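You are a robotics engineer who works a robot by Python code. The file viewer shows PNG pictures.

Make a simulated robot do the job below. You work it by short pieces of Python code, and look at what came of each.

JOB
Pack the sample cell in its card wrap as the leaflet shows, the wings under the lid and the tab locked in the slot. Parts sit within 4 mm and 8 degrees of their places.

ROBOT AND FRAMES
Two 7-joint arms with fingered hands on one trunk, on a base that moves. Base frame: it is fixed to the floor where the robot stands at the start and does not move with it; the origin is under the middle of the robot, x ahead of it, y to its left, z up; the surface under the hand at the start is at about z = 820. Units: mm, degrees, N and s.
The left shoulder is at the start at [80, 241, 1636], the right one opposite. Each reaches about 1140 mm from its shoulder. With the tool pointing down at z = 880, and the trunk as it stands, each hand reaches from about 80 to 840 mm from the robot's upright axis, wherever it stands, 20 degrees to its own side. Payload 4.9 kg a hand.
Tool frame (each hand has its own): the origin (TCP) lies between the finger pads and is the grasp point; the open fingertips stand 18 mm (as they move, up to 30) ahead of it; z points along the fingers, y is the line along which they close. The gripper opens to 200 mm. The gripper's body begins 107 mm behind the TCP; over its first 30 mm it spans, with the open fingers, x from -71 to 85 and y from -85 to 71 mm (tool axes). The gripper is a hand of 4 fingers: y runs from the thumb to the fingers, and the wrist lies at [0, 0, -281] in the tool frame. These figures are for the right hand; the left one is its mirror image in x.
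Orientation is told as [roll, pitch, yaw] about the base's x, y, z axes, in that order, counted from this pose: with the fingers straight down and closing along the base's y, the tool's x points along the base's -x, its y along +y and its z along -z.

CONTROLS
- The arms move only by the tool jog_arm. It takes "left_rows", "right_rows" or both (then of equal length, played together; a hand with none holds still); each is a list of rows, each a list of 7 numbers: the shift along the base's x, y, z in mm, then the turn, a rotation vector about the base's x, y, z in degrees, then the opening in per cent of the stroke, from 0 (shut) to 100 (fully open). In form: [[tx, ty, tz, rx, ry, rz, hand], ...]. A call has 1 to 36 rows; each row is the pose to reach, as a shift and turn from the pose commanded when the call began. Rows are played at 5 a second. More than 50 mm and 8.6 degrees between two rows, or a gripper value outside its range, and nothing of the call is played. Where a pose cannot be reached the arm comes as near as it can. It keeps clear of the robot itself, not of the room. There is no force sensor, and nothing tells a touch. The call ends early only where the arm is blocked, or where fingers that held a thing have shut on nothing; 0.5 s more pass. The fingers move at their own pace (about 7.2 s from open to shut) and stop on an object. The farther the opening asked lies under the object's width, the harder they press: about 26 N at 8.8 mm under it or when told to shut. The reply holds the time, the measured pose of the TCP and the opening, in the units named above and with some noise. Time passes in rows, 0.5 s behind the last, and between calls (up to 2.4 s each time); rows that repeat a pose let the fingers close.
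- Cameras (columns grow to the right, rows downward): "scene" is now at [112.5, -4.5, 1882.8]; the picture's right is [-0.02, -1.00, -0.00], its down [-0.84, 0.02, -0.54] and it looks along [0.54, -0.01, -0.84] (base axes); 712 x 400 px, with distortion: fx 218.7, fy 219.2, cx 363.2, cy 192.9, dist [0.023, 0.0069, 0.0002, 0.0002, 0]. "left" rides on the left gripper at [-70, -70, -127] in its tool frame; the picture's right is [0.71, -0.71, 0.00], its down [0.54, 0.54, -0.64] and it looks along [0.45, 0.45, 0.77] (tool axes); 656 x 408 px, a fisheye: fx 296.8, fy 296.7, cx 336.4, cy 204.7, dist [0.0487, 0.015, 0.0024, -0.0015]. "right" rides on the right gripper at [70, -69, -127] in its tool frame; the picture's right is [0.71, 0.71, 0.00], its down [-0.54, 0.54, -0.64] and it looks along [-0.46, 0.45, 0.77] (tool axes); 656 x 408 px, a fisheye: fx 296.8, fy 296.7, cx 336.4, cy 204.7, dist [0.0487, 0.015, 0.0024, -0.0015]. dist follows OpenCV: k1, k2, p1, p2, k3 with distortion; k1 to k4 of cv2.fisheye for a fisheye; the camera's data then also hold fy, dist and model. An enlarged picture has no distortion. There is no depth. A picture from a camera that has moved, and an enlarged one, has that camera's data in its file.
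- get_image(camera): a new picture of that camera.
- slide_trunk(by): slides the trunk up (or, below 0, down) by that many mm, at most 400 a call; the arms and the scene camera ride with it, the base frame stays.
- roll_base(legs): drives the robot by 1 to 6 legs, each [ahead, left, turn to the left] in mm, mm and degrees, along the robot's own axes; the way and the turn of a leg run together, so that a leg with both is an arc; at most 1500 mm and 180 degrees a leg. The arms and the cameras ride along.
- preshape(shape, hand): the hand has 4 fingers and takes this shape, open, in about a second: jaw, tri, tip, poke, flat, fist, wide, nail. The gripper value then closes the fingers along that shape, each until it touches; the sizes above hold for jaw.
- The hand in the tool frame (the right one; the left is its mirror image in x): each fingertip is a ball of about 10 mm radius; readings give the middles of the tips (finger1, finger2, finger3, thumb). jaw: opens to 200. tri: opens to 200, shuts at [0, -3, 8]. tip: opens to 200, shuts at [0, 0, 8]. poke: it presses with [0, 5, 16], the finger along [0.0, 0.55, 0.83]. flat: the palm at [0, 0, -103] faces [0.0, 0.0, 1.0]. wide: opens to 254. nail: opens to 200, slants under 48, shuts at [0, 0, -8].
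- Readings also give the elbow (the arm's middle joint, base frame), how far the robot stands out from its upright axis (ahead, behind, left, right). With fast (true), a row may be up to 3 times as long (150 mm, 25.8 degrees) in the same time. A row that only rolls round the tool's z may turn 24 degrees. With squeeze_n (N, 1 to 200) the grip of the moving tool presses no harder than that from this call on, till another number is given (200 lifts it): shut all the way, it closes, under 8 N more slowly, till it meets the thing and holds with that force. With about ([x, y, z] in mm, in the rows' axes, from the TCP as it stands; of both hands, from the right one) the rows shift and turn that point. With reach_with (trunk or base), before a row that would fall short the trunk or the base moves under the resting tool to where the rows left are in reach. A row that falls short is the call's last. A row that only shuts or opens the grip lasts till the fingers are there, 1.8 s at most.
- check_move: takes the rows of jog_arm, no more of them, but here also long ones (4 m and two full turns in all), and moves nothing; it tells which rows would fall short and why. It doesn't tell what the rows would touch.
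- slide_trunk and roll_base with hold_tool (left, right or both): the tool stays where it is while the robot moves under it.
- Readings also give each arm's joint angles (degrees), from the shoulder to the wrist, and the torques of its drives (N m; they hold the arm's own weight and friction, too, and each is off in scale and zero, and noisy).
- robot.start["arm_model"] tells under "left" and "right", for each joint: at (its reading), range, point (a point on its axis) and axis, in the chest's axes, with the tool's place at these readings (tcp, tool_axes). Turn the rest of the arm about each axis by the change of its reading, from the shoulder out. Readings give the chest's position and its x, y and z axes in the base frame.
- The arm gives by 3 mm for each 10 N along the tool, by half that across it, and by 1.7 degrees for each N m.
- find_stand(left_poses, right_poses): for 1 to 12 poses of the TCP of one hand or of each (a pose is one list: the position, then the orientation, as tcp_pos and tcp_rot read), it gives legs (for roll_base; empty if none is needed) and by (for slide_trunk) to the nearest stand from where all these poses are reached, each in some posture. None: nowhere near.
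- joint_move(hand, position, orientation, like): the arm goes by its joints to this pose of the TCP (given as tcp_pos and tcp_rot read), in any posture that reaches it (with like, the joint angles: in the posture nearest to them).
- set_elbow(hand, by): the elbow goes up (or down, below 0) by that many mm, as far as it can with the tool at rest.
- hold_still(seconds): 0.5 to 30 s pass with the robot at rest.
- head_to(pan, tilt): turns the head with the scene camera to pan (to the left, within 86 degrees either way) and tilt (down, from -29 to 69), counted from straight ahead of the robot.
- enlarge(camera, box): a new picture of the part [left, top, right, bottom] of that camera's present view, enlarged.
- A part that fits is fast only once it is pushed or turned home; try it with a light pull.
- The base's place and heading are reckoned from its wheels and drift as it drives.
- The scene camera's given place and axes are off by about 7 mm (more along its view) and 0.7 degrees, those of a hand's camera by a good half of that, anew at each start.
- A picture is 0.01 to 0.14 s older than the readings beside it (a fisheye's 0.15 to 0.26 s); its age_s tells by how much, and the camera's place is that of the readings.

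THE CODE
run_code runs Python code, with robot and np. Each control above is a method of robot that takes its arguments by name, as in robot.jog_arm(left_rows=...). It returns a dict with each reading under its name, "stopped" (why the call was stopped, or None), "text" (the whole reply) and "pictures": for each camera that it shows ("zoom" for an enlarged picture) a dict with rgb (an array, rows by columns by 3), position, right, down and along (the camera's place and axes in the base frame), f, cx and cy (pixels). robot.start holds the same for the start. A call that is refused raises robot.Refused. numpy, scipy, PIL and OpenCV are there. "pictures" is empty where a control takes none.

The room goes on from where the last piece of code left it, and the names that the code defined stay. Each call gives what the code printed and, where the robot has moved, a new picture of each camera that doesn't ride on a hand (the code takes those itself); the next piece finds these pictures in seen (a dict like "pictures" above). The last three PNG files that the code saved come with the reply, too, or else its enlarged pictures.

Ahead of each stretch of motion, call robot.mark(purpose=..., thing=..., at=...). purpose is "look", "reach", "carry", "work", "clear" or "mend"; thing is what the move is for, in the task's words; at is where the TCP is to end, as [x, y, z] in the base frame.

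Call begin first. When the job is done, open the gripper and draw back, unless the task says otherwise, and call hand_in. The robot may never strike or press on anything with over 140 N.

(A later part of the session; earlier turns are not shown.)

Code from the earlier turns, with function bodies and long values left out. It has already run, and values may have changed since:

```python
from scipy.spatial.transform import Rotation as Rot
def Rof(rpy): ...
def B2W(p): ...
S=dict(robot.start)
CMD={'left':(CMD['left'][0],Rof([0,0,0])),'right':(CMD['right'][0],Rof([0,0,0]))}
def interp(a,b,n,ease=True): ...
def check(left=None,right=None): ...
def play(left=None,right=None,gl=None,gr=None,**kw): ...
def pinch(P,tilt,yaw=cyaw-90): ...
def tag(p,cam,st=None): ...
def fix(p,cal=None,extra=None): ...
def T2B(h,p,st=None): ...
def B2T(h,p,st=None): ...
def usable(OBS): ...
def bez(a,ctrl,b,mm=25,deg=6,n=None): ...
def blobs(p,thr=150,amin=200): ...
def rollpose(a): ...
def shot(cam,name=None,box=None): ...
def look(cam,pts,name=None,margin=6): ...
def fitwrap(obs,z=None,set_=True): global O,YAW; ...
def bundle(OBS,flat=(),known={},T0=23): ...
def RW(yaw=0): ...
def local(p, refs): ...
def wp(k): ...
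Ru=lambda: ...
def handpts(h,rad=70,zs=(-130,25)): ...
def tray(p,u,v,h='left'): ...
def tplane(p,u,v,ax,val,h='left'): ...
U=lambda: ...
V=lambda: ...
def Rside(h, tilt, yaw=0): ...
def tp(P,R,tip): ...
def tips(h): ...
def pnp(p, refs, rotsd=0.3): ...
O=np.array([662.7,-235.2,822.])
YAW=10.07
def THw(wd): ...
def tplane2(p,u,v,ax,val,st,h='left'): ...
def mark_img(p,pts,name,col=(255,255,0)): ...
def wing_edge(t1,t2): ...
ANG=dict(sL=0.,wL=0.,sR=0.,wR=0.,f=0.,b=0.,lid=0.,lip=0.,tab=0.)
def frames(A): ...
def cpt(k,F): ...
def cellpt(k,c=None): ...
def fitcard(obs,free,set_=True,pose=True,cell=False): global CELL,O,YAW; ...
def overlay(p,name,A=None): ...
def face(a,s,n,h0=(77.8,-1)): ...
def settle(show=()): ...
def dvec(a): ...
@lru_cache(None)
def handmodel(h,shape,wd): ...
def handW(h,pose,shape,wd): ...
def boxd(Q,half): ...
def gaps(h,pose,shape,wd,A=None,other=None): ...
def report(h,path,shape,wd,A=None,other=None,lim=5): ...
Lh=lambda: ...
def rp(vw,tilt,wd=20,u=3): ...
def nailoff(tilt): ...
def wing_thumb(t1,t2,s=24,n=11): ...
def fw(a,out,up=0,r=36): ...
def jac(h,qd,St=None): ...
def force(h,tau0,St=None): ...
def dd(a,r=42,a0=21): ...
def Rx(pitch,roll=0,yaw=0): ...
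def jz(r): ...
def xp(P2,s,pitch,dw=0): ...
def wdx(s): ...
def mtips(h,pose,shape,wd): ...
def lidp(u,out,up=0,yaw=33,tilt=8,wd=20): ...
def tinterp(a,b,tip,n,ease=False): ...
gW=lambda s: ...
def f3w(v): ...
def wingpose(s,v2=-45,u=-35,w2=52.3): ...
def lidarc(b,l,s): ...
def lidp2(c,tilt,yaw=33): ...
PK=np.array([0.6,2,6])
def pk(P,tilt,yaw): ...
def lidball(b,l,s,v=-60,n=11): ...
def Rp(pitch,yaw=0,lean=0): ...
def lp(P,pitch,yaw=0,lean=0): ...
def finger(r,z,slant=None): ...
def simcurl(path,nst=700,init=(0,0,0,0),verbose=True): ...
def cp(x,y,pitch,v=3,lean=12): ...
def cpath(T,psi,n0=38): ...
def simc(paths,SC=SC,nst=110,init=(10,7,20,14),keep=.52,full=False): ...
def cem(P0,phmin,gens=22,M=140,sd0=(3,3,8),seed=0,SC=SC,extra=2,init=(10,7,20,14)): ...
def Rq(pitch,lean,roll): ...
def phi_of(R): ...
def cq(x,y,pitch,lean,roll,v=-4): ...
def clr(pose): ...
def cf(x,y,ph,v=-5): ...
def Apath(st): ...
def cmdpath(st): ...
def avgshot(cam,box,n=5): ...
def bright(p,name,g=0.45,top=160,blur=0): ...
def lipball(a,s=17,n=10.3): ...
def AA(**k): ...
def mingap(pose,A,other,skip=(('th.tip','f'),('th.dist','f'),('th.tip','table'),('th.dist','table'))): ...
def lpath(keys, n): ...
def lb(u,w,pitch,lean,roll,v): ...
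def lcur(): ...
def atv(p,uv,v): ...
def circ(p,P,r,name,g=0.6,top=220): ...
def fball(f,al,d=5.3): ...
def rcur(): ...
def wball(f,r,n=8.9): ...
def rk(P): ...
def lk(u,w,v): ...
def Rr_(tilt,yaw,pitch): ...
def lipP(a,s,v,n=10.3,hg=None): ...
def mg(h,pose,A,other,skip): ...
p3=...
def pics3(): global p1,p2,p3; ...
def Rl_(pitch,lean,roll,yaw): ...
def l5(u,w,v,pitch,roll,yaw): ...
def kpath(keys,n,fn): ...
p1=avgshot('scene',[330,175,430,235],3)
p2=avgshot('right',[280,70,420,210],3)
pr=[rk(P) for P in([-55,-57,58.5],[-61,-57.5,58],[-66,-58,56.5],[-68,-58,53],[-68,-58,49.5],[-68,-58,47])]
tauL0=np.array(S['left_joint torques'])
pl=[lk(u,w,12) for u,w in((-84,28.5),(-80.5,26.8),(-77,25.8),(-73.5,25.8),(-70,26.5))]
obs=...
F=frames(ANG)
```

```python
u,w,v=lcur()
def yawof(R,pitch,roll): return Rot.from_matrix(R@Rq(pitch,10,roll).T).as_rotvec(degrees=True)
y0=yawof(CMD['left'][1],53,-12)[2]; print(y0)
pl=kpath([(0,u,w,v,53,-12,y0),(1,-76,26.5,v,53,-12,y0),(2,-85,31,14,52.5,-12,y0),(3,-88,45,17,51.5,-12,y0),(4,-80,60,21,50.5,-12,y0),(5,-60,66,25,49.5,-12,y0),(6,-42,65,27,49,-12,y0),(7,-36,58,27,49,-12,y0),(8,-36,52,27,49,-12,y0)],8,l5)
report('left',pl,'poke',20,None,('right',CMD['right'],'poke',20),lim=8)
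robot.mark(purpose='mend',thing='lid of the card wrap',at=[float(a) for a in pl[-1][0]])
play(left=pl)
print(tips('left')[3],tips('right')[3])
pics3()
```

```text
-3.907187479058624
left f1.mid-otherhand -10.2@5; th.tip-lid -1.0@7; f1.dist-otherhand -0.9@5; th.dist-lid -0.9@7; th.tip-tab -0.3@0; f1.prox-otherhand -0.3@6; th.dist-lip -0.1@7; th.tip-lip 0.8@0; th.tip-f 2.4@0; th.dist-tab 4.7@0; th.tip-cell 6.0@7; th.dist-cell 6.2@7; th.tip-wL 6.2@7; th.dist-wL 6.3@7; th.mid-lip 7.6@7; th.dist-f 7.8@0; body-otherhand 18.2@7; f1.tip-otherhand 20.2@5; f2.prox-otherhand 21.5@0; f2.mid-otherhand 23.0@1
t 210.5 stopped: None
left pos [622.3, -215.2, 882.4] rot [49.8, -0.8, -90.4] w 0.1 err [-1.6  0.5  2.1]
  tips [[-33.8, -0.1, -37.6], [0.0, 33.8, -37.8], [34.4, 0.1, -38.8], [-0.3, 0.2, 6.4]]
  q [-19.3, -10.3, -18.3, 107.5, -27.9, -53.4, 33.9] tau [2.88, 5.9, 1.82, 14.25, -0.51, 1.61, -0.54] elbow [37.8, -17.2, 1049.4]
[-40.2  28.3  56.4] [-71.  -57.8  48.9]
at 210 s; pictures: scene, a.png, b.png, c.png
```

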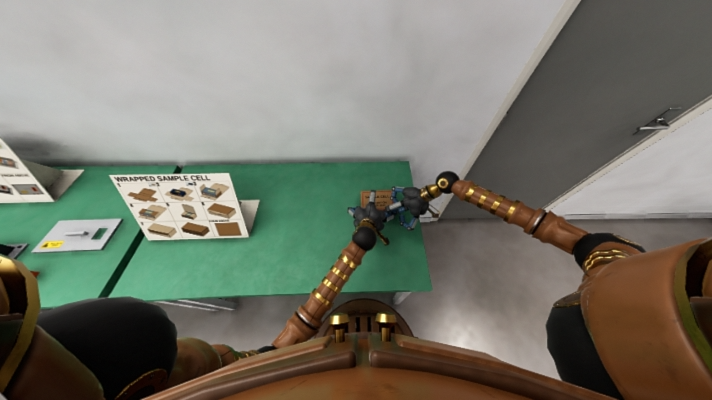

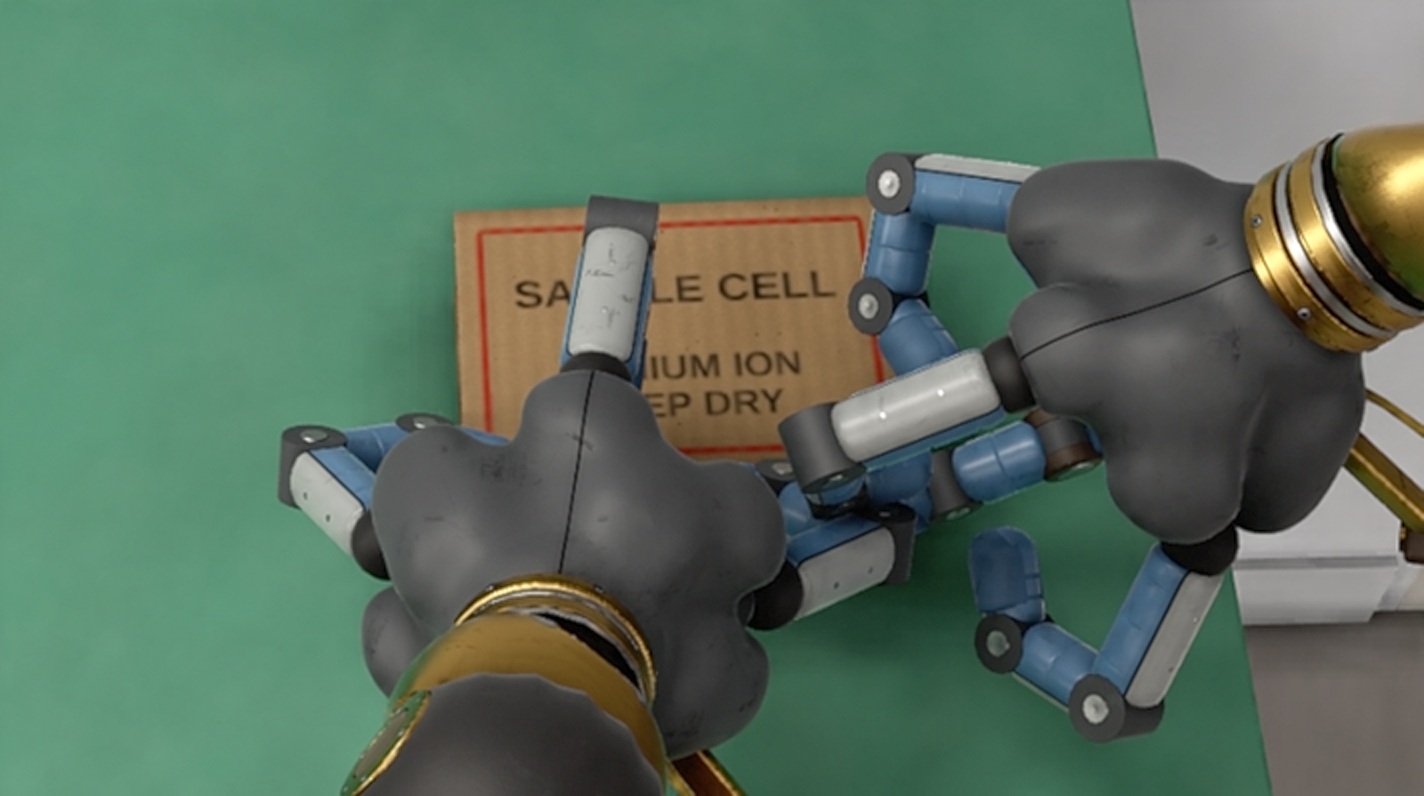

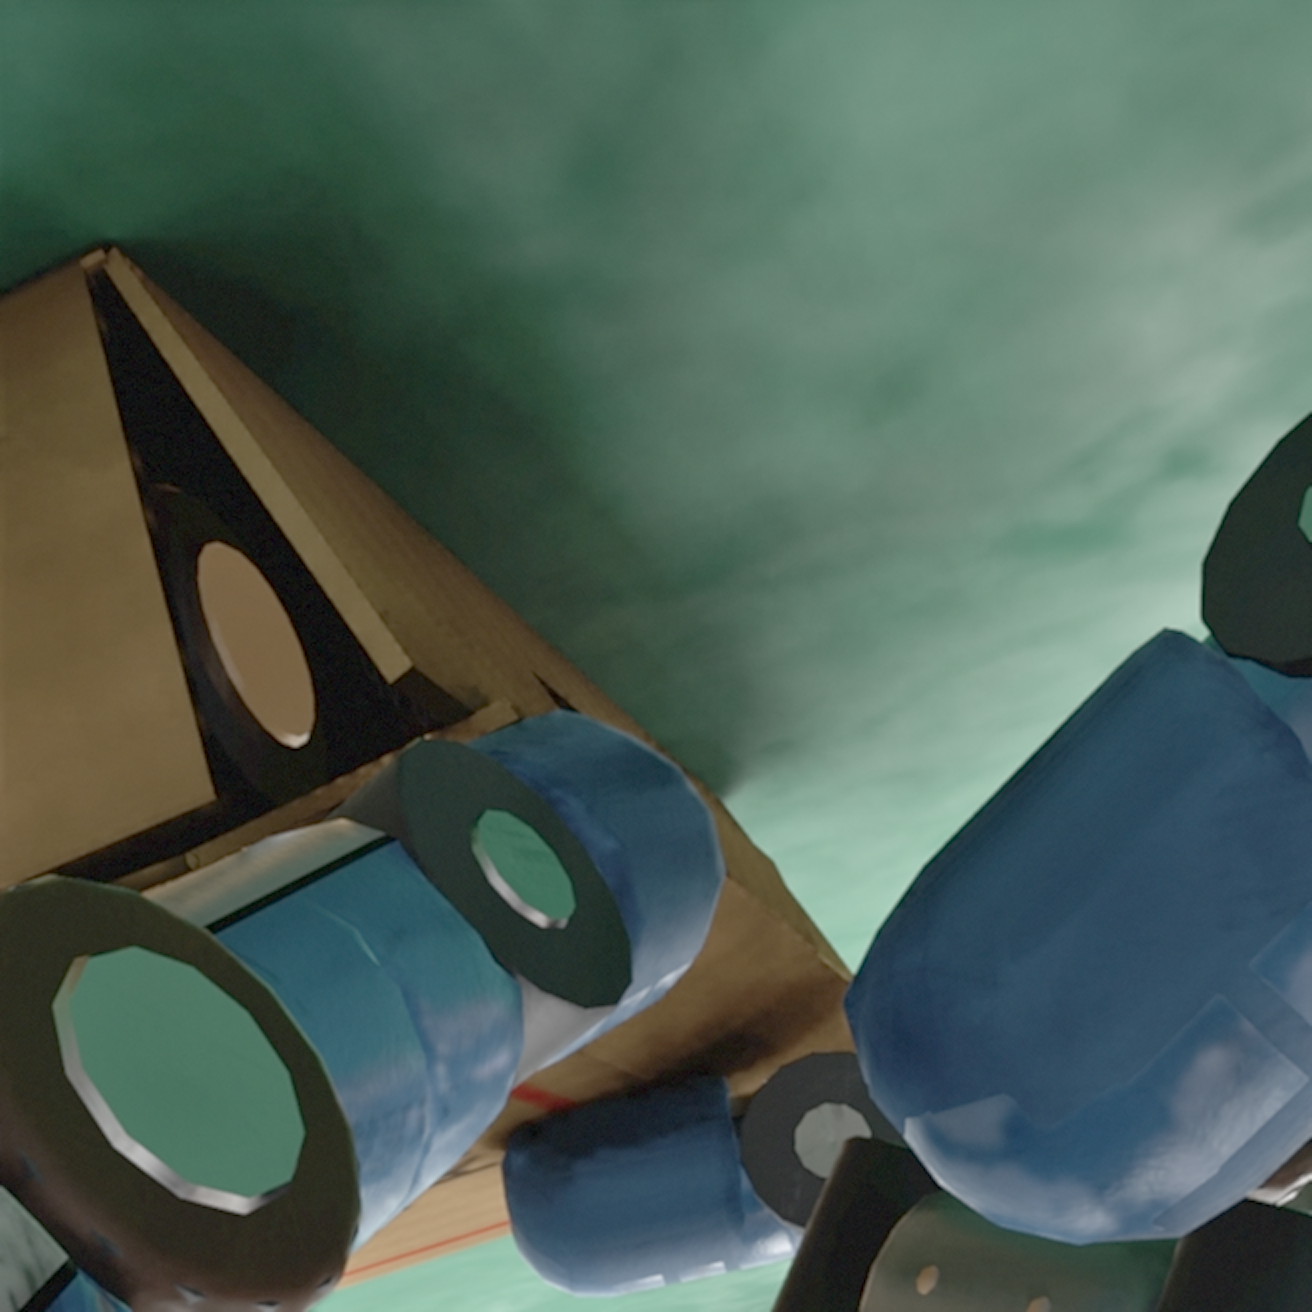

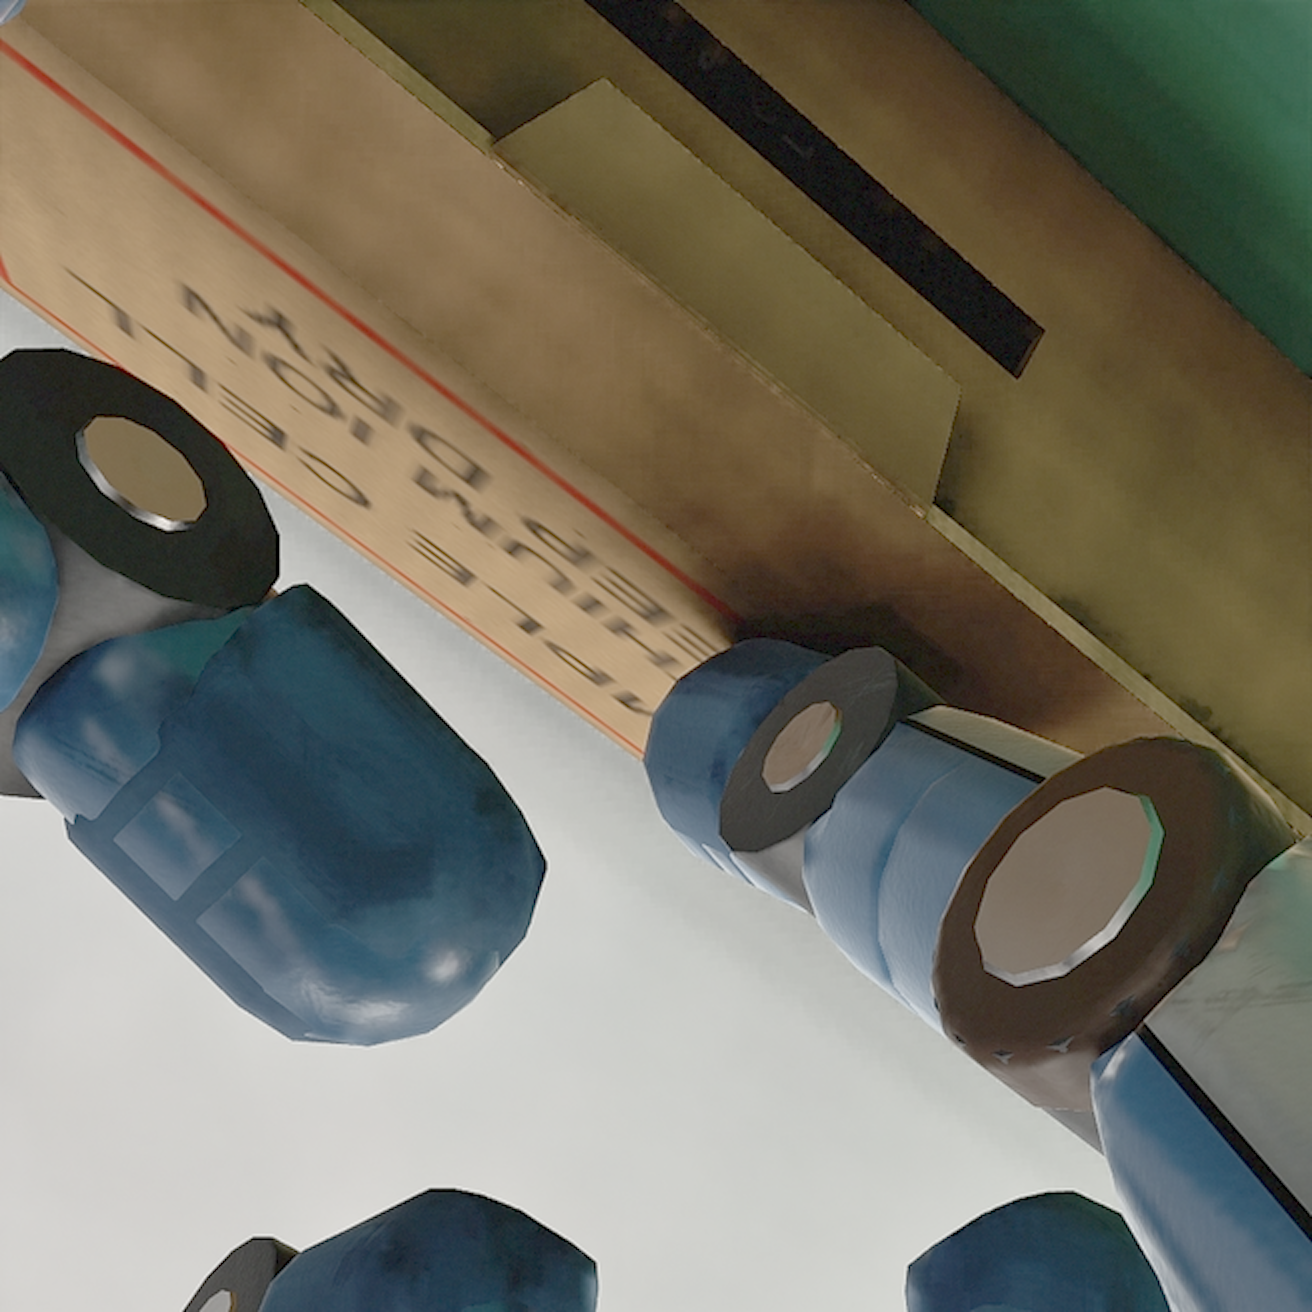

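```python
def hh(lp,rp,verbose=False):
    P,R1,N=handW('left',lp,'poke',20); Q,R2,M=handW('right',rp,'poke',20)
    D=np.linalg.norm(P[:,None]-Q[None],axis=2)-R1[:,None]-R2[None]; i,j=np.unravel_index(D.argmin(),D.shape)
    if verbose: print(round(D[i,j],1),N[i],P[i],M[j],Q[j])
    return D[i,j]
def gate(pl,pr,lim=6):
    pl=pl or [CMD['left']]; pr=pr or [CMD['right']]; n=max(len(pl),len(pr)); pl=[CMD['left']]+pl+[pl[-1]]*(n-len(pl)); pr=[CMD['right']]+pr+[pr[-1]]*(n-len(pr))
    g=[min(hh(a,b) for a,b in zip(interp(pl[i],pl[i+1],2,False),interp(pr[i],pr[i+1],2,False))) for i in range(n)]; g0=hh(pl[0],pr[0]); print('hand gap',round(g0,1),np.round(g,1))
    return min(g)>=min(lim,g0-.3)
meas=lambda h:(np.array(S[h+'_tcp_pos'],float),Rof(S[h+'_tcp_rot']))
hh(meas('left'),meas('right'),True); hh(CMD['left'],CMD['right'],True); print(S['right_fingertips'])
for dl in([0,0,0],[-8,0,0]):
  for dr in([0,0,8],[8,0,8],[8,-4,12],[8,0,0],[14,0,10]):
    lp=(CMD['left'][0]+Ru()@np.array(dl,float),CMD['left'][1]); rp=(CMD['right'][0]+Ru()@np.array(dr,float),CMD['right'][1]); print(dl,dr,end=' '); hh(lp,rp,True)
p=avgshot('scene',[370,195,410,222],5); bright(p,'a.png',g=.6,top=230)
p=avgshot('right',[330,170,520,360],3); bright(p,'b.png',g=.6,top=230)
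```

```text
-2.6 f1.mid [-98.3 -42.5  93.4] f2.dist [-85.1 -46.7 107. ]
-3.7 f1.mid [-97.  -43.1  91.4] f2.dist [-84.6 -41.9 104.8]
[[34.1, 0.4, -37.9], [0.7, 34.5, -39.4], [-34.5, -0.1, -39.0], [1.2, -0.5, 7.3]]
[0, 0, 0] [0, 0, 8] 2.2 f1.mid [-97.  -43.1  91.4] f2.dist [-82.6 -47.6 110.4]
[0, 0, 0] [8, 0, 8] 7.2 f1.mid [-93.2 -39.3  88.9] f2.dist [-76.6 -41.9 112.8]
[0, 0, 0] [8, -4, 12] 10.7 f1.mid [-97.  -43.1  91.4] f2.dist [-76.6 -45.9 116.8]
[0, 0, 0] [8, 0, 0] 1.2 f1.mid [-93.2 -39.3  88.9] f2.dist [-76.6 -41.9 104.8]
[0, 0, 0] [14, 0, 10] 12.5 f1.mid [-93.2 -39.3  88.9] f2.dist [-70.6 -41.9 114.8]
[-8, 0, 0] [0, 0, 8] 7.2 f1.mid [-101.2  -39.3   88.9] f2.dist [-84.6 -41.9 112.8]
[-8, 0, 0] [8, 0, 8] 12.3 f1.mid [-97.4 -35.5  86.3] f2.dist [-76.6 -41.9 112.8]
[-8, 0, 0] [8, -4, 12] 15.8 f1.mid [-101.2  -39.3   88.9] f2.dist [-76.6 -45.9 116.8]
[-8, 0, 0] [8, 0, 0] 6.1 f1.mid [-97.4 -35.5  86.3] f2.dist [-78.7 -36.3 107.3]
[-8, 0, 0] [14, 0, 10] 17.6 f1.mid [-97.4 -35.5  86.3] f2.dist [-72.7 -36.3 117.3]
at 210 s; pictures: a.png, b.png
```

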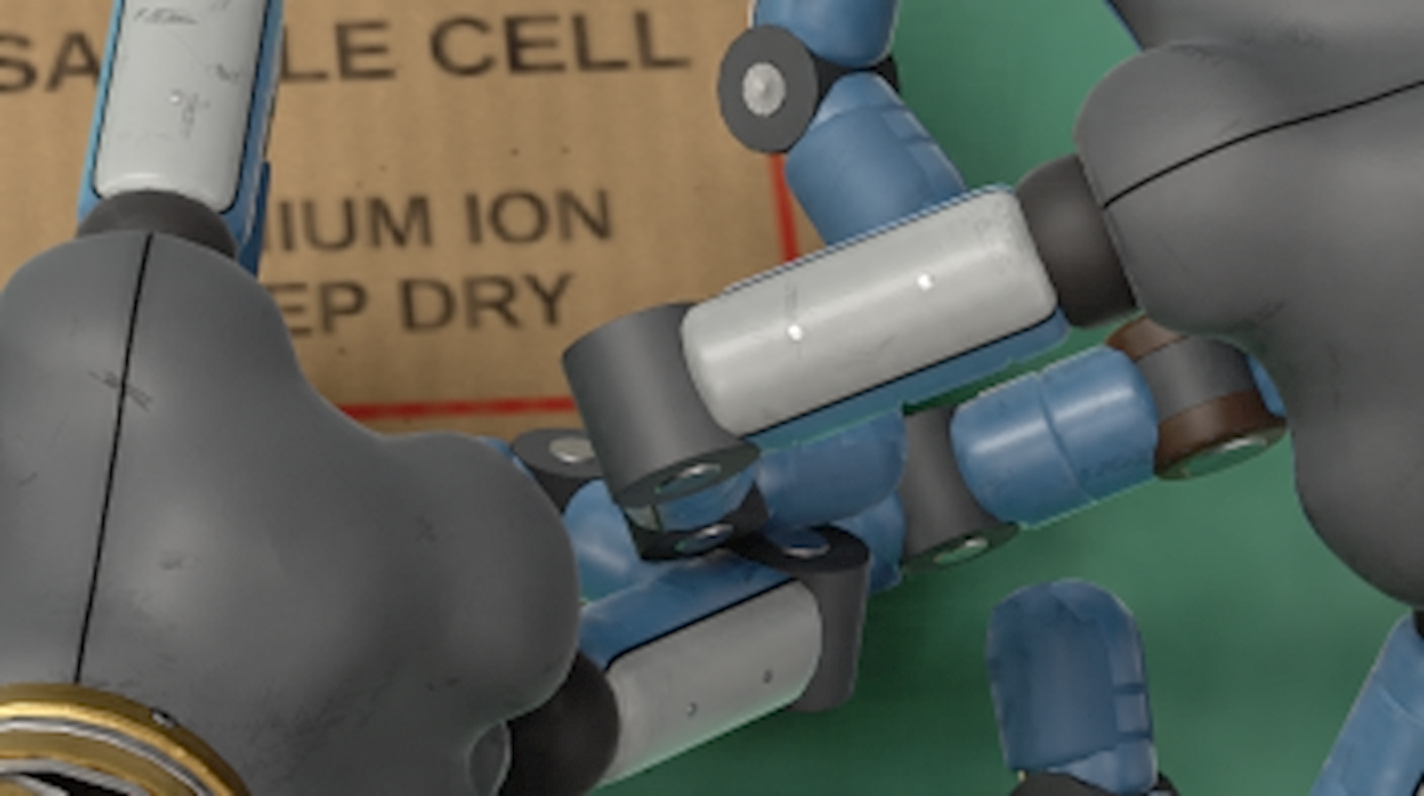

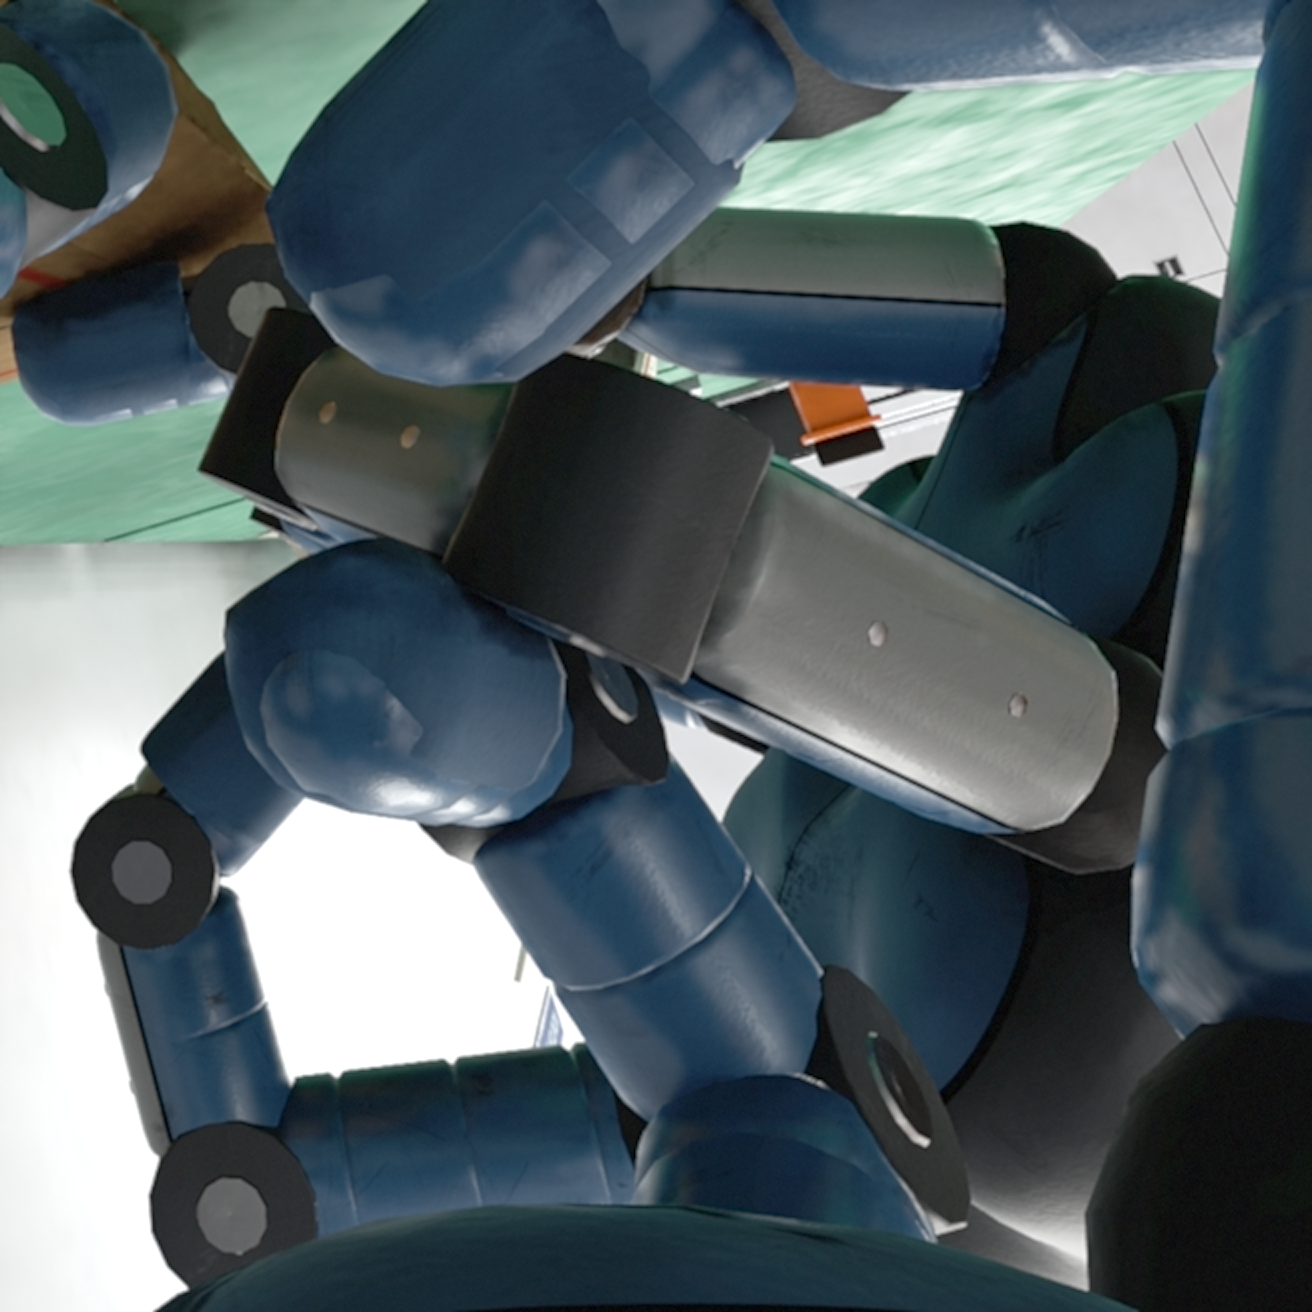

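```python
yr=Rot.from_matrix(CMD['right'][1]@Rr_(38,14,12).T).as_rotvec(degrees=True); print(yr)
def r4(u,v,w,pitch,tilt=38,yaw=15): return tp([u,v,w],Rr_(tilt,yaw,pitch),PK)
pr=[r4(*k) for k in((-66,-58,54,11),(-61,-58,61,8),(-58.5,-58,63,5),(-58.5,-58,63,3),(-58.5,-58,61,2),(-58.5,-58,57,2),(-58.5,-58,51,2),(-58.5,-58,45,2))]
RL=CMD['left'][1]; u,w,v=lcur()
pl=[lk(u+du,w,v) for du in(0,-1,-3.5,-6,-7.5,-8,-8,-8)]
if gate(pl,pr):
    robot.mark(purpose='mend',thing='lid of the card wrap',at=[float(a) for a in pr[-1][0]])
    play(left=pl,right=pr)
    print(tips('left')[3],tips('right')[3])
    pics3()
```

```text
[-0.  -0.   0.9]
hand gap -3.7 [ 0.1  9.6 18.8 23.6 24.  23.2 18.8 14.4]
t 212.6 stopped: None
left pos [616.7, -215.9, 881.6] rot [49.8, -0.8, -90.4] w 0.1 err [0.7 1.3 1.3]
  tips [[-33.8, -0.1, -37.6], [0.0, 33.8, -37.8], [34.4, 0.1, -38.8], [0.6, -0.7, 7.2]]
  q [-19.4, -11.1, -18.5, 108.2, -28.4, -53.5, 34.2] tau [3.13, 5.56, 2.31, 13.26, -0.45, 1.68, -0.34] elbow [34.0, -17.5, 1048.9]
right pos [628.8, -310.5, 875.8] rot [37.7, -2.1, 26.1] w 0.1 err [-0.1 -2.2  5.2]
  tips [[34.1, 0.4, -37.9], [0.7, 34.5, -39.4], [-34.5, -0.1, -39.0], [-0.1, 4.8, 5.5]]
  q [60.9, 56.2, -109.8, 90.9, 92.8, -60.8, -81.3] tau [-1.71, 16.81, 7.89, 3.81, 0.4, 0.85, 0.15] elbow [418.4, -746.2, 1235.8]
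[-45.7  29.5  54.4] [-58.9 -58.2  52.4]
at 213 s; pictures: scene, a.png, b.png, c.png
```

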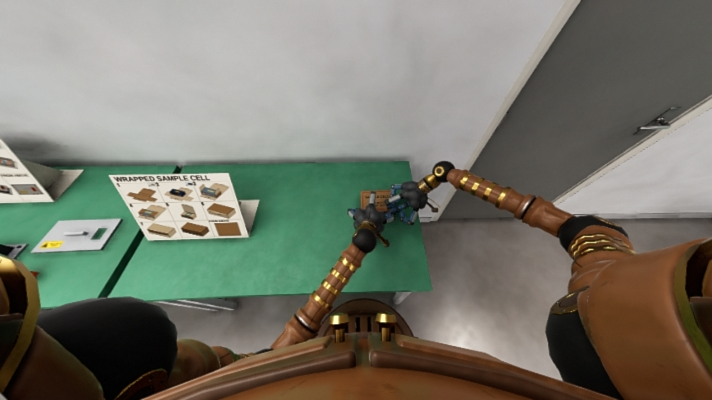

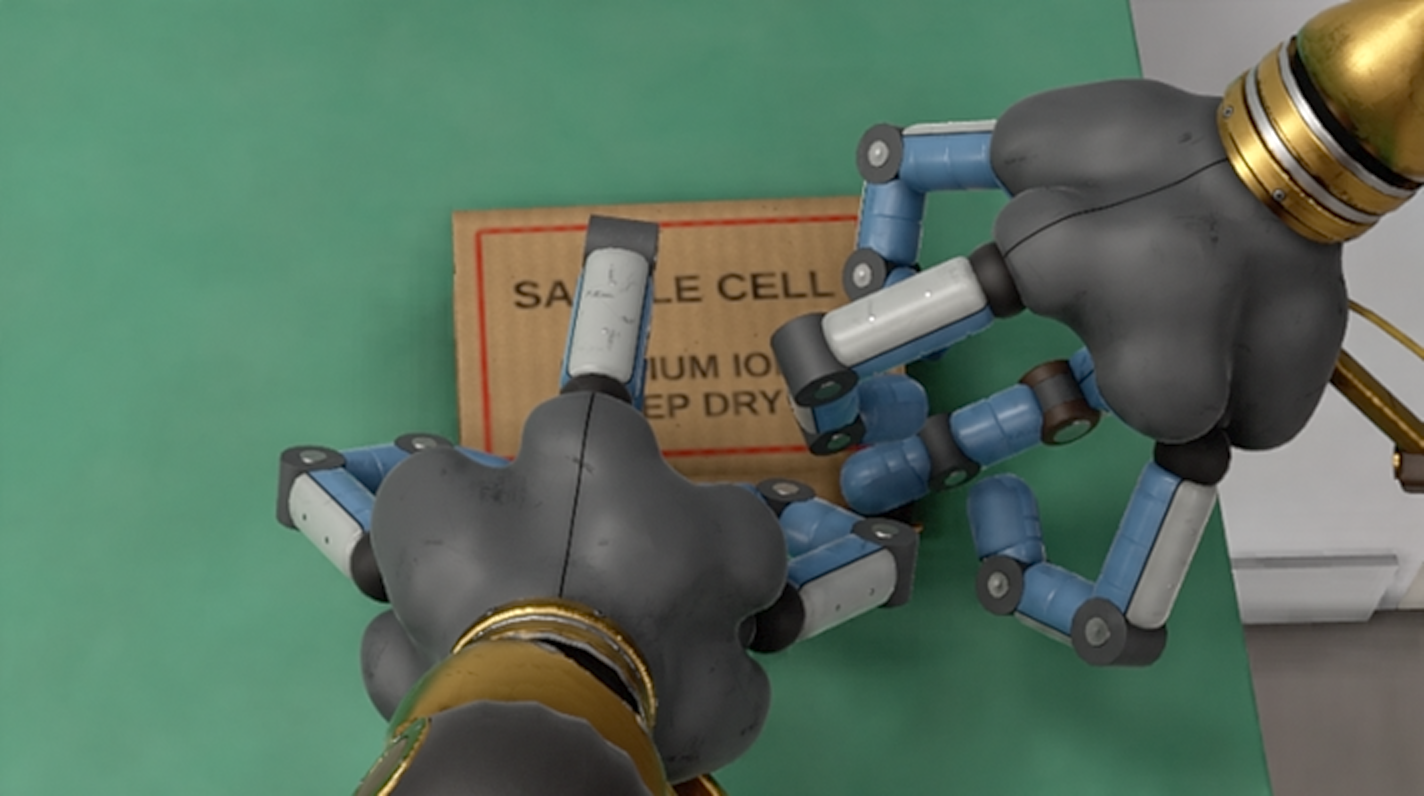

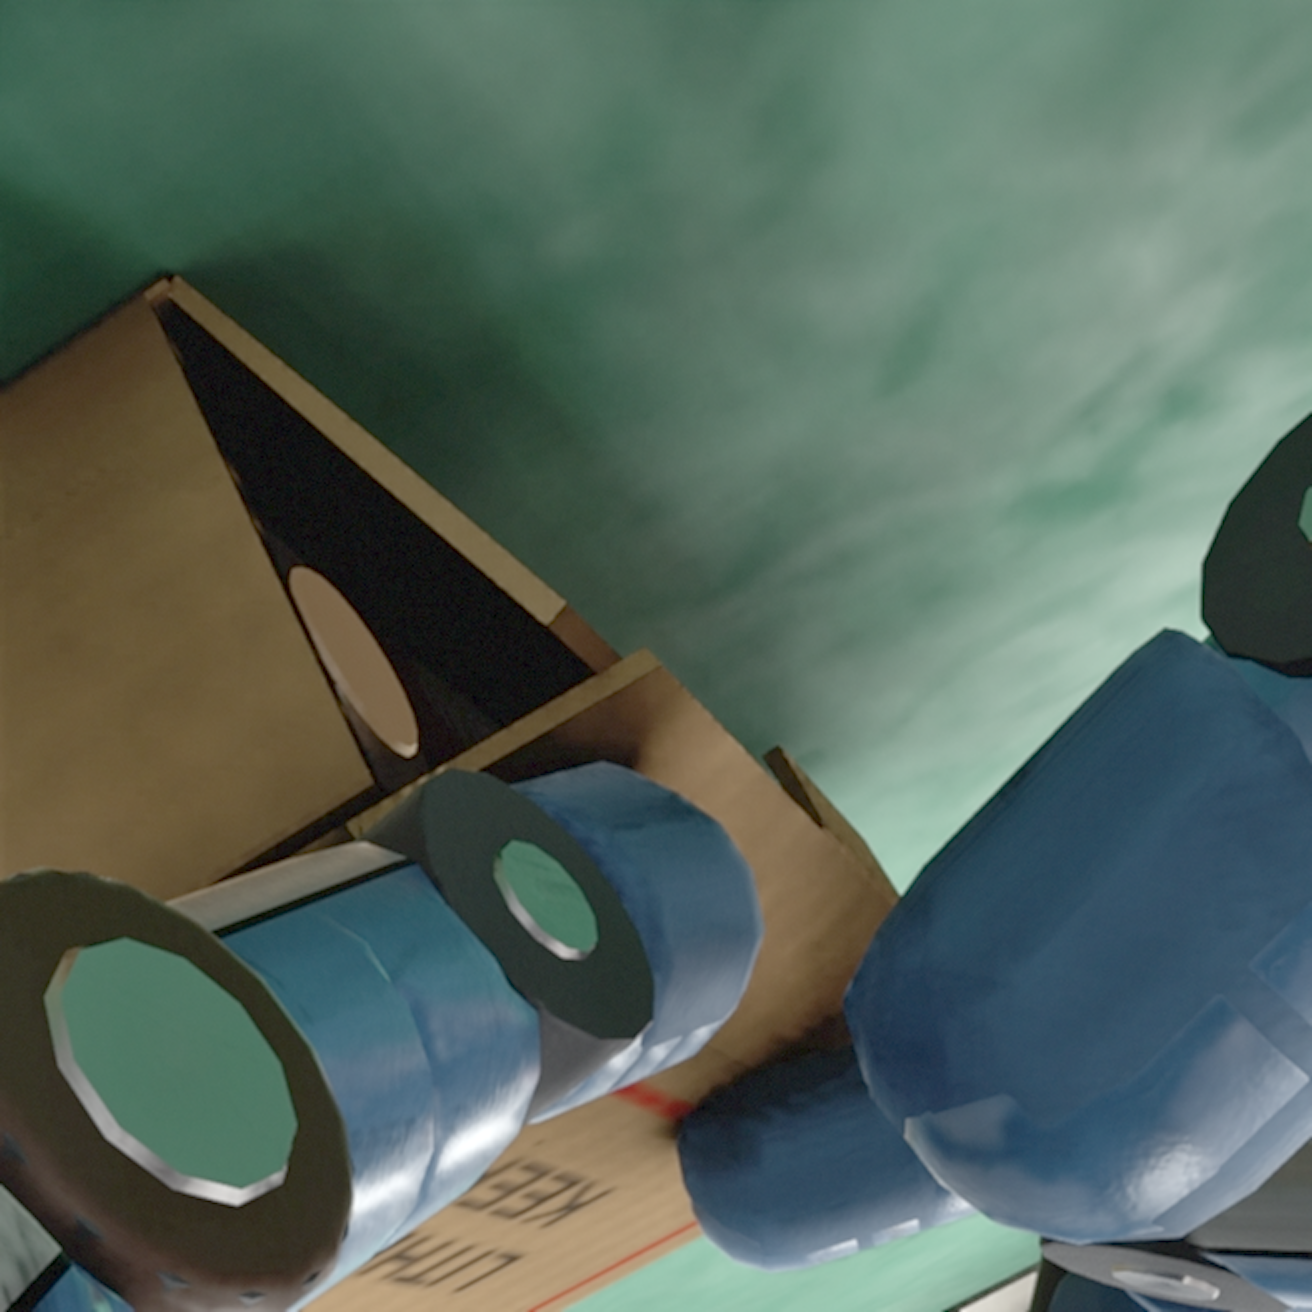

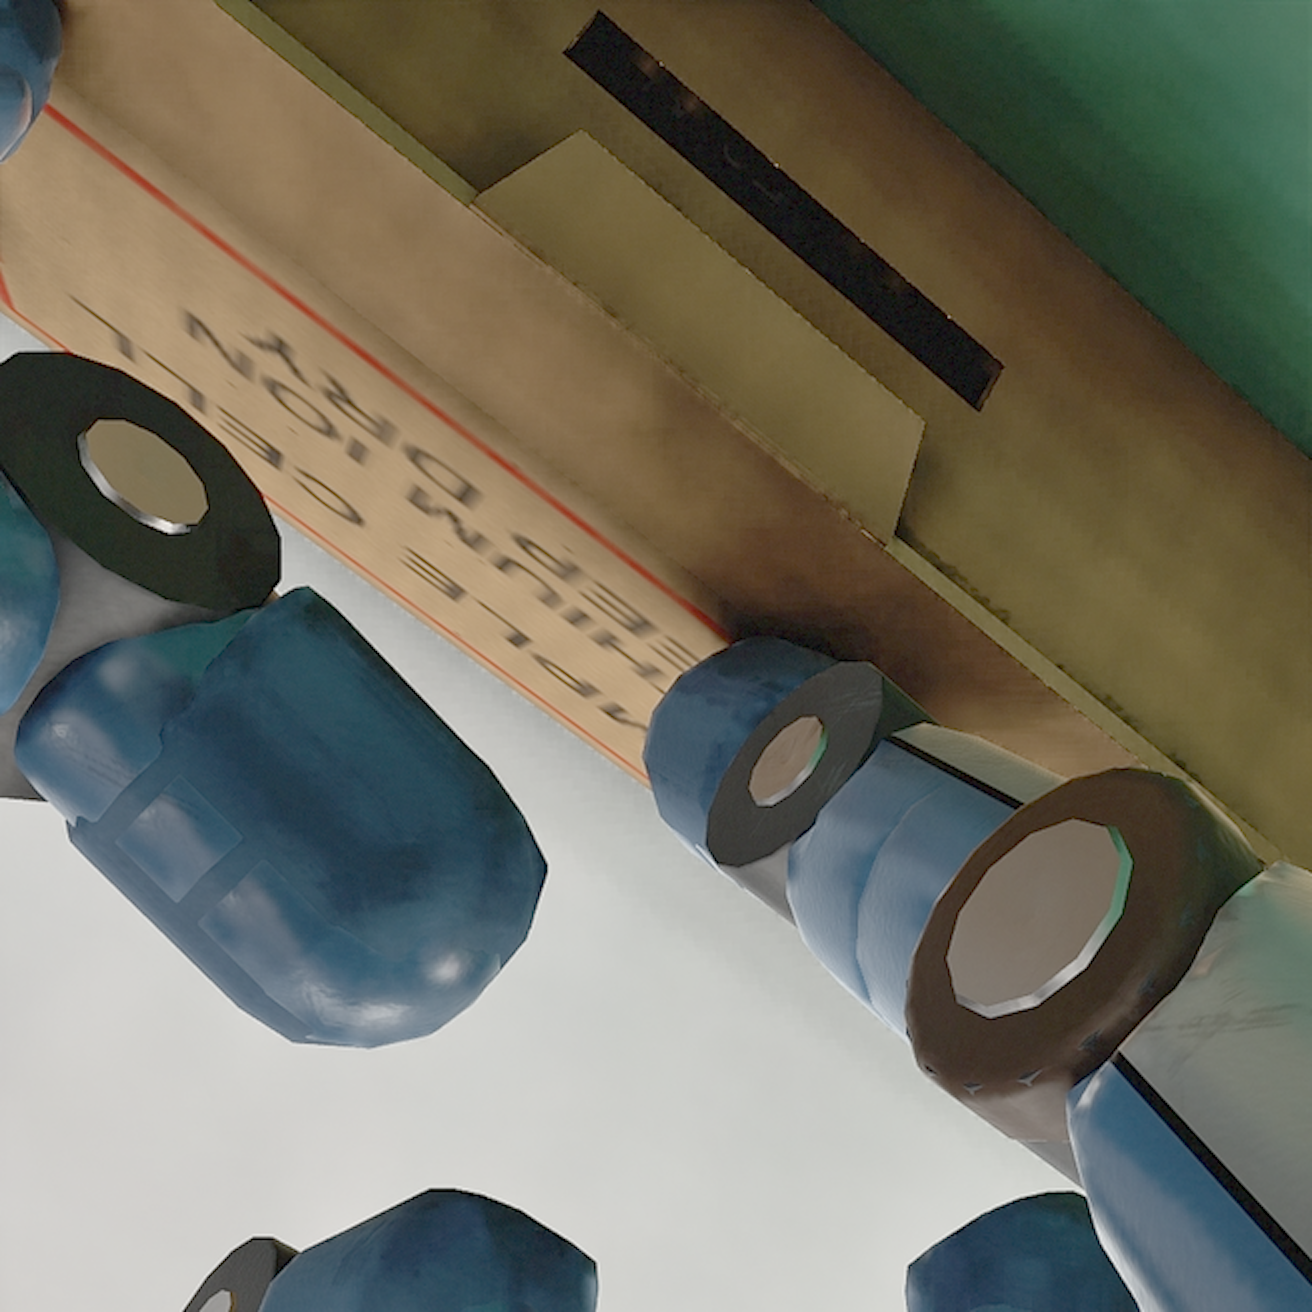

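```python
pr=[r4(*k) for k in((-58,-58,53,2),(-57.5,-58,62,2),(-57,-58,69,2),(-57,-58,71,2))]
u,w,v=lcur()
pl=[lk(u+du,w+dw,v) for du,dw in((0,0),(0,2),(-1,4.5),(-3.5,5.5),(-6,5.5),(-8,4.5),(-8.5,2))]
if gate(pl,pr):
    robot.mark(purpose='mend',thing='lid of the card wrap',at=[float(a) for a in pl[-1][0]])
    play(left=pl,right=pr)
    print(tips('left')[3],tips('right')[3])
    pics3()
```

```text
hand gap 14.4 [17.5 23.3 24.1 24.1 24.5 24.9 25.1]
t 214.3 stopped: None
left pos [608.7, -217.6, 882.7] rot [49.8, -0.9, -90.4] w 0.1 err [1.  1.3 0.4]
  tips [[-33.8, -0.1, -37.6], [0.0, 33.8, -37.8], [34.4, 0.1, -38.8], [0.4, 0.8, 7.9]]
  q [-19.6, -12.0, -18.9, 109.1, -29.2, -53.8, 34.7] tau [1.71, 4.65, 2.12, 13.84, -0.5, 1.81, -0.42] elbow [24.5, -16.7, 1050.6]
right pos [629.2, -308.6, 899.5] rot [37.7, -2.0, 26.2] w 0.1 err [-1.2 -0.6  2.9]
  tips [[34.1, 0.4, -37.9], [0.7, 34.5, -39.4], [-34.5, -0.1, -39.0], [-0.1, 0.9, 8.0]]
  q [61.2, 58.0, -109.3, 93.5, 93.2, -61.5, -79.1] tau [0.21, 19.02, 11.29, 4.73, 1.22, 0.52, 0.11] elbow [422.8, -756.3, 1246.5]
[-52.4  28.9  56.2] [-57.6 -57.8  71.7]
at 214 s; pictures: scene, a.png, b.png, c.png
```

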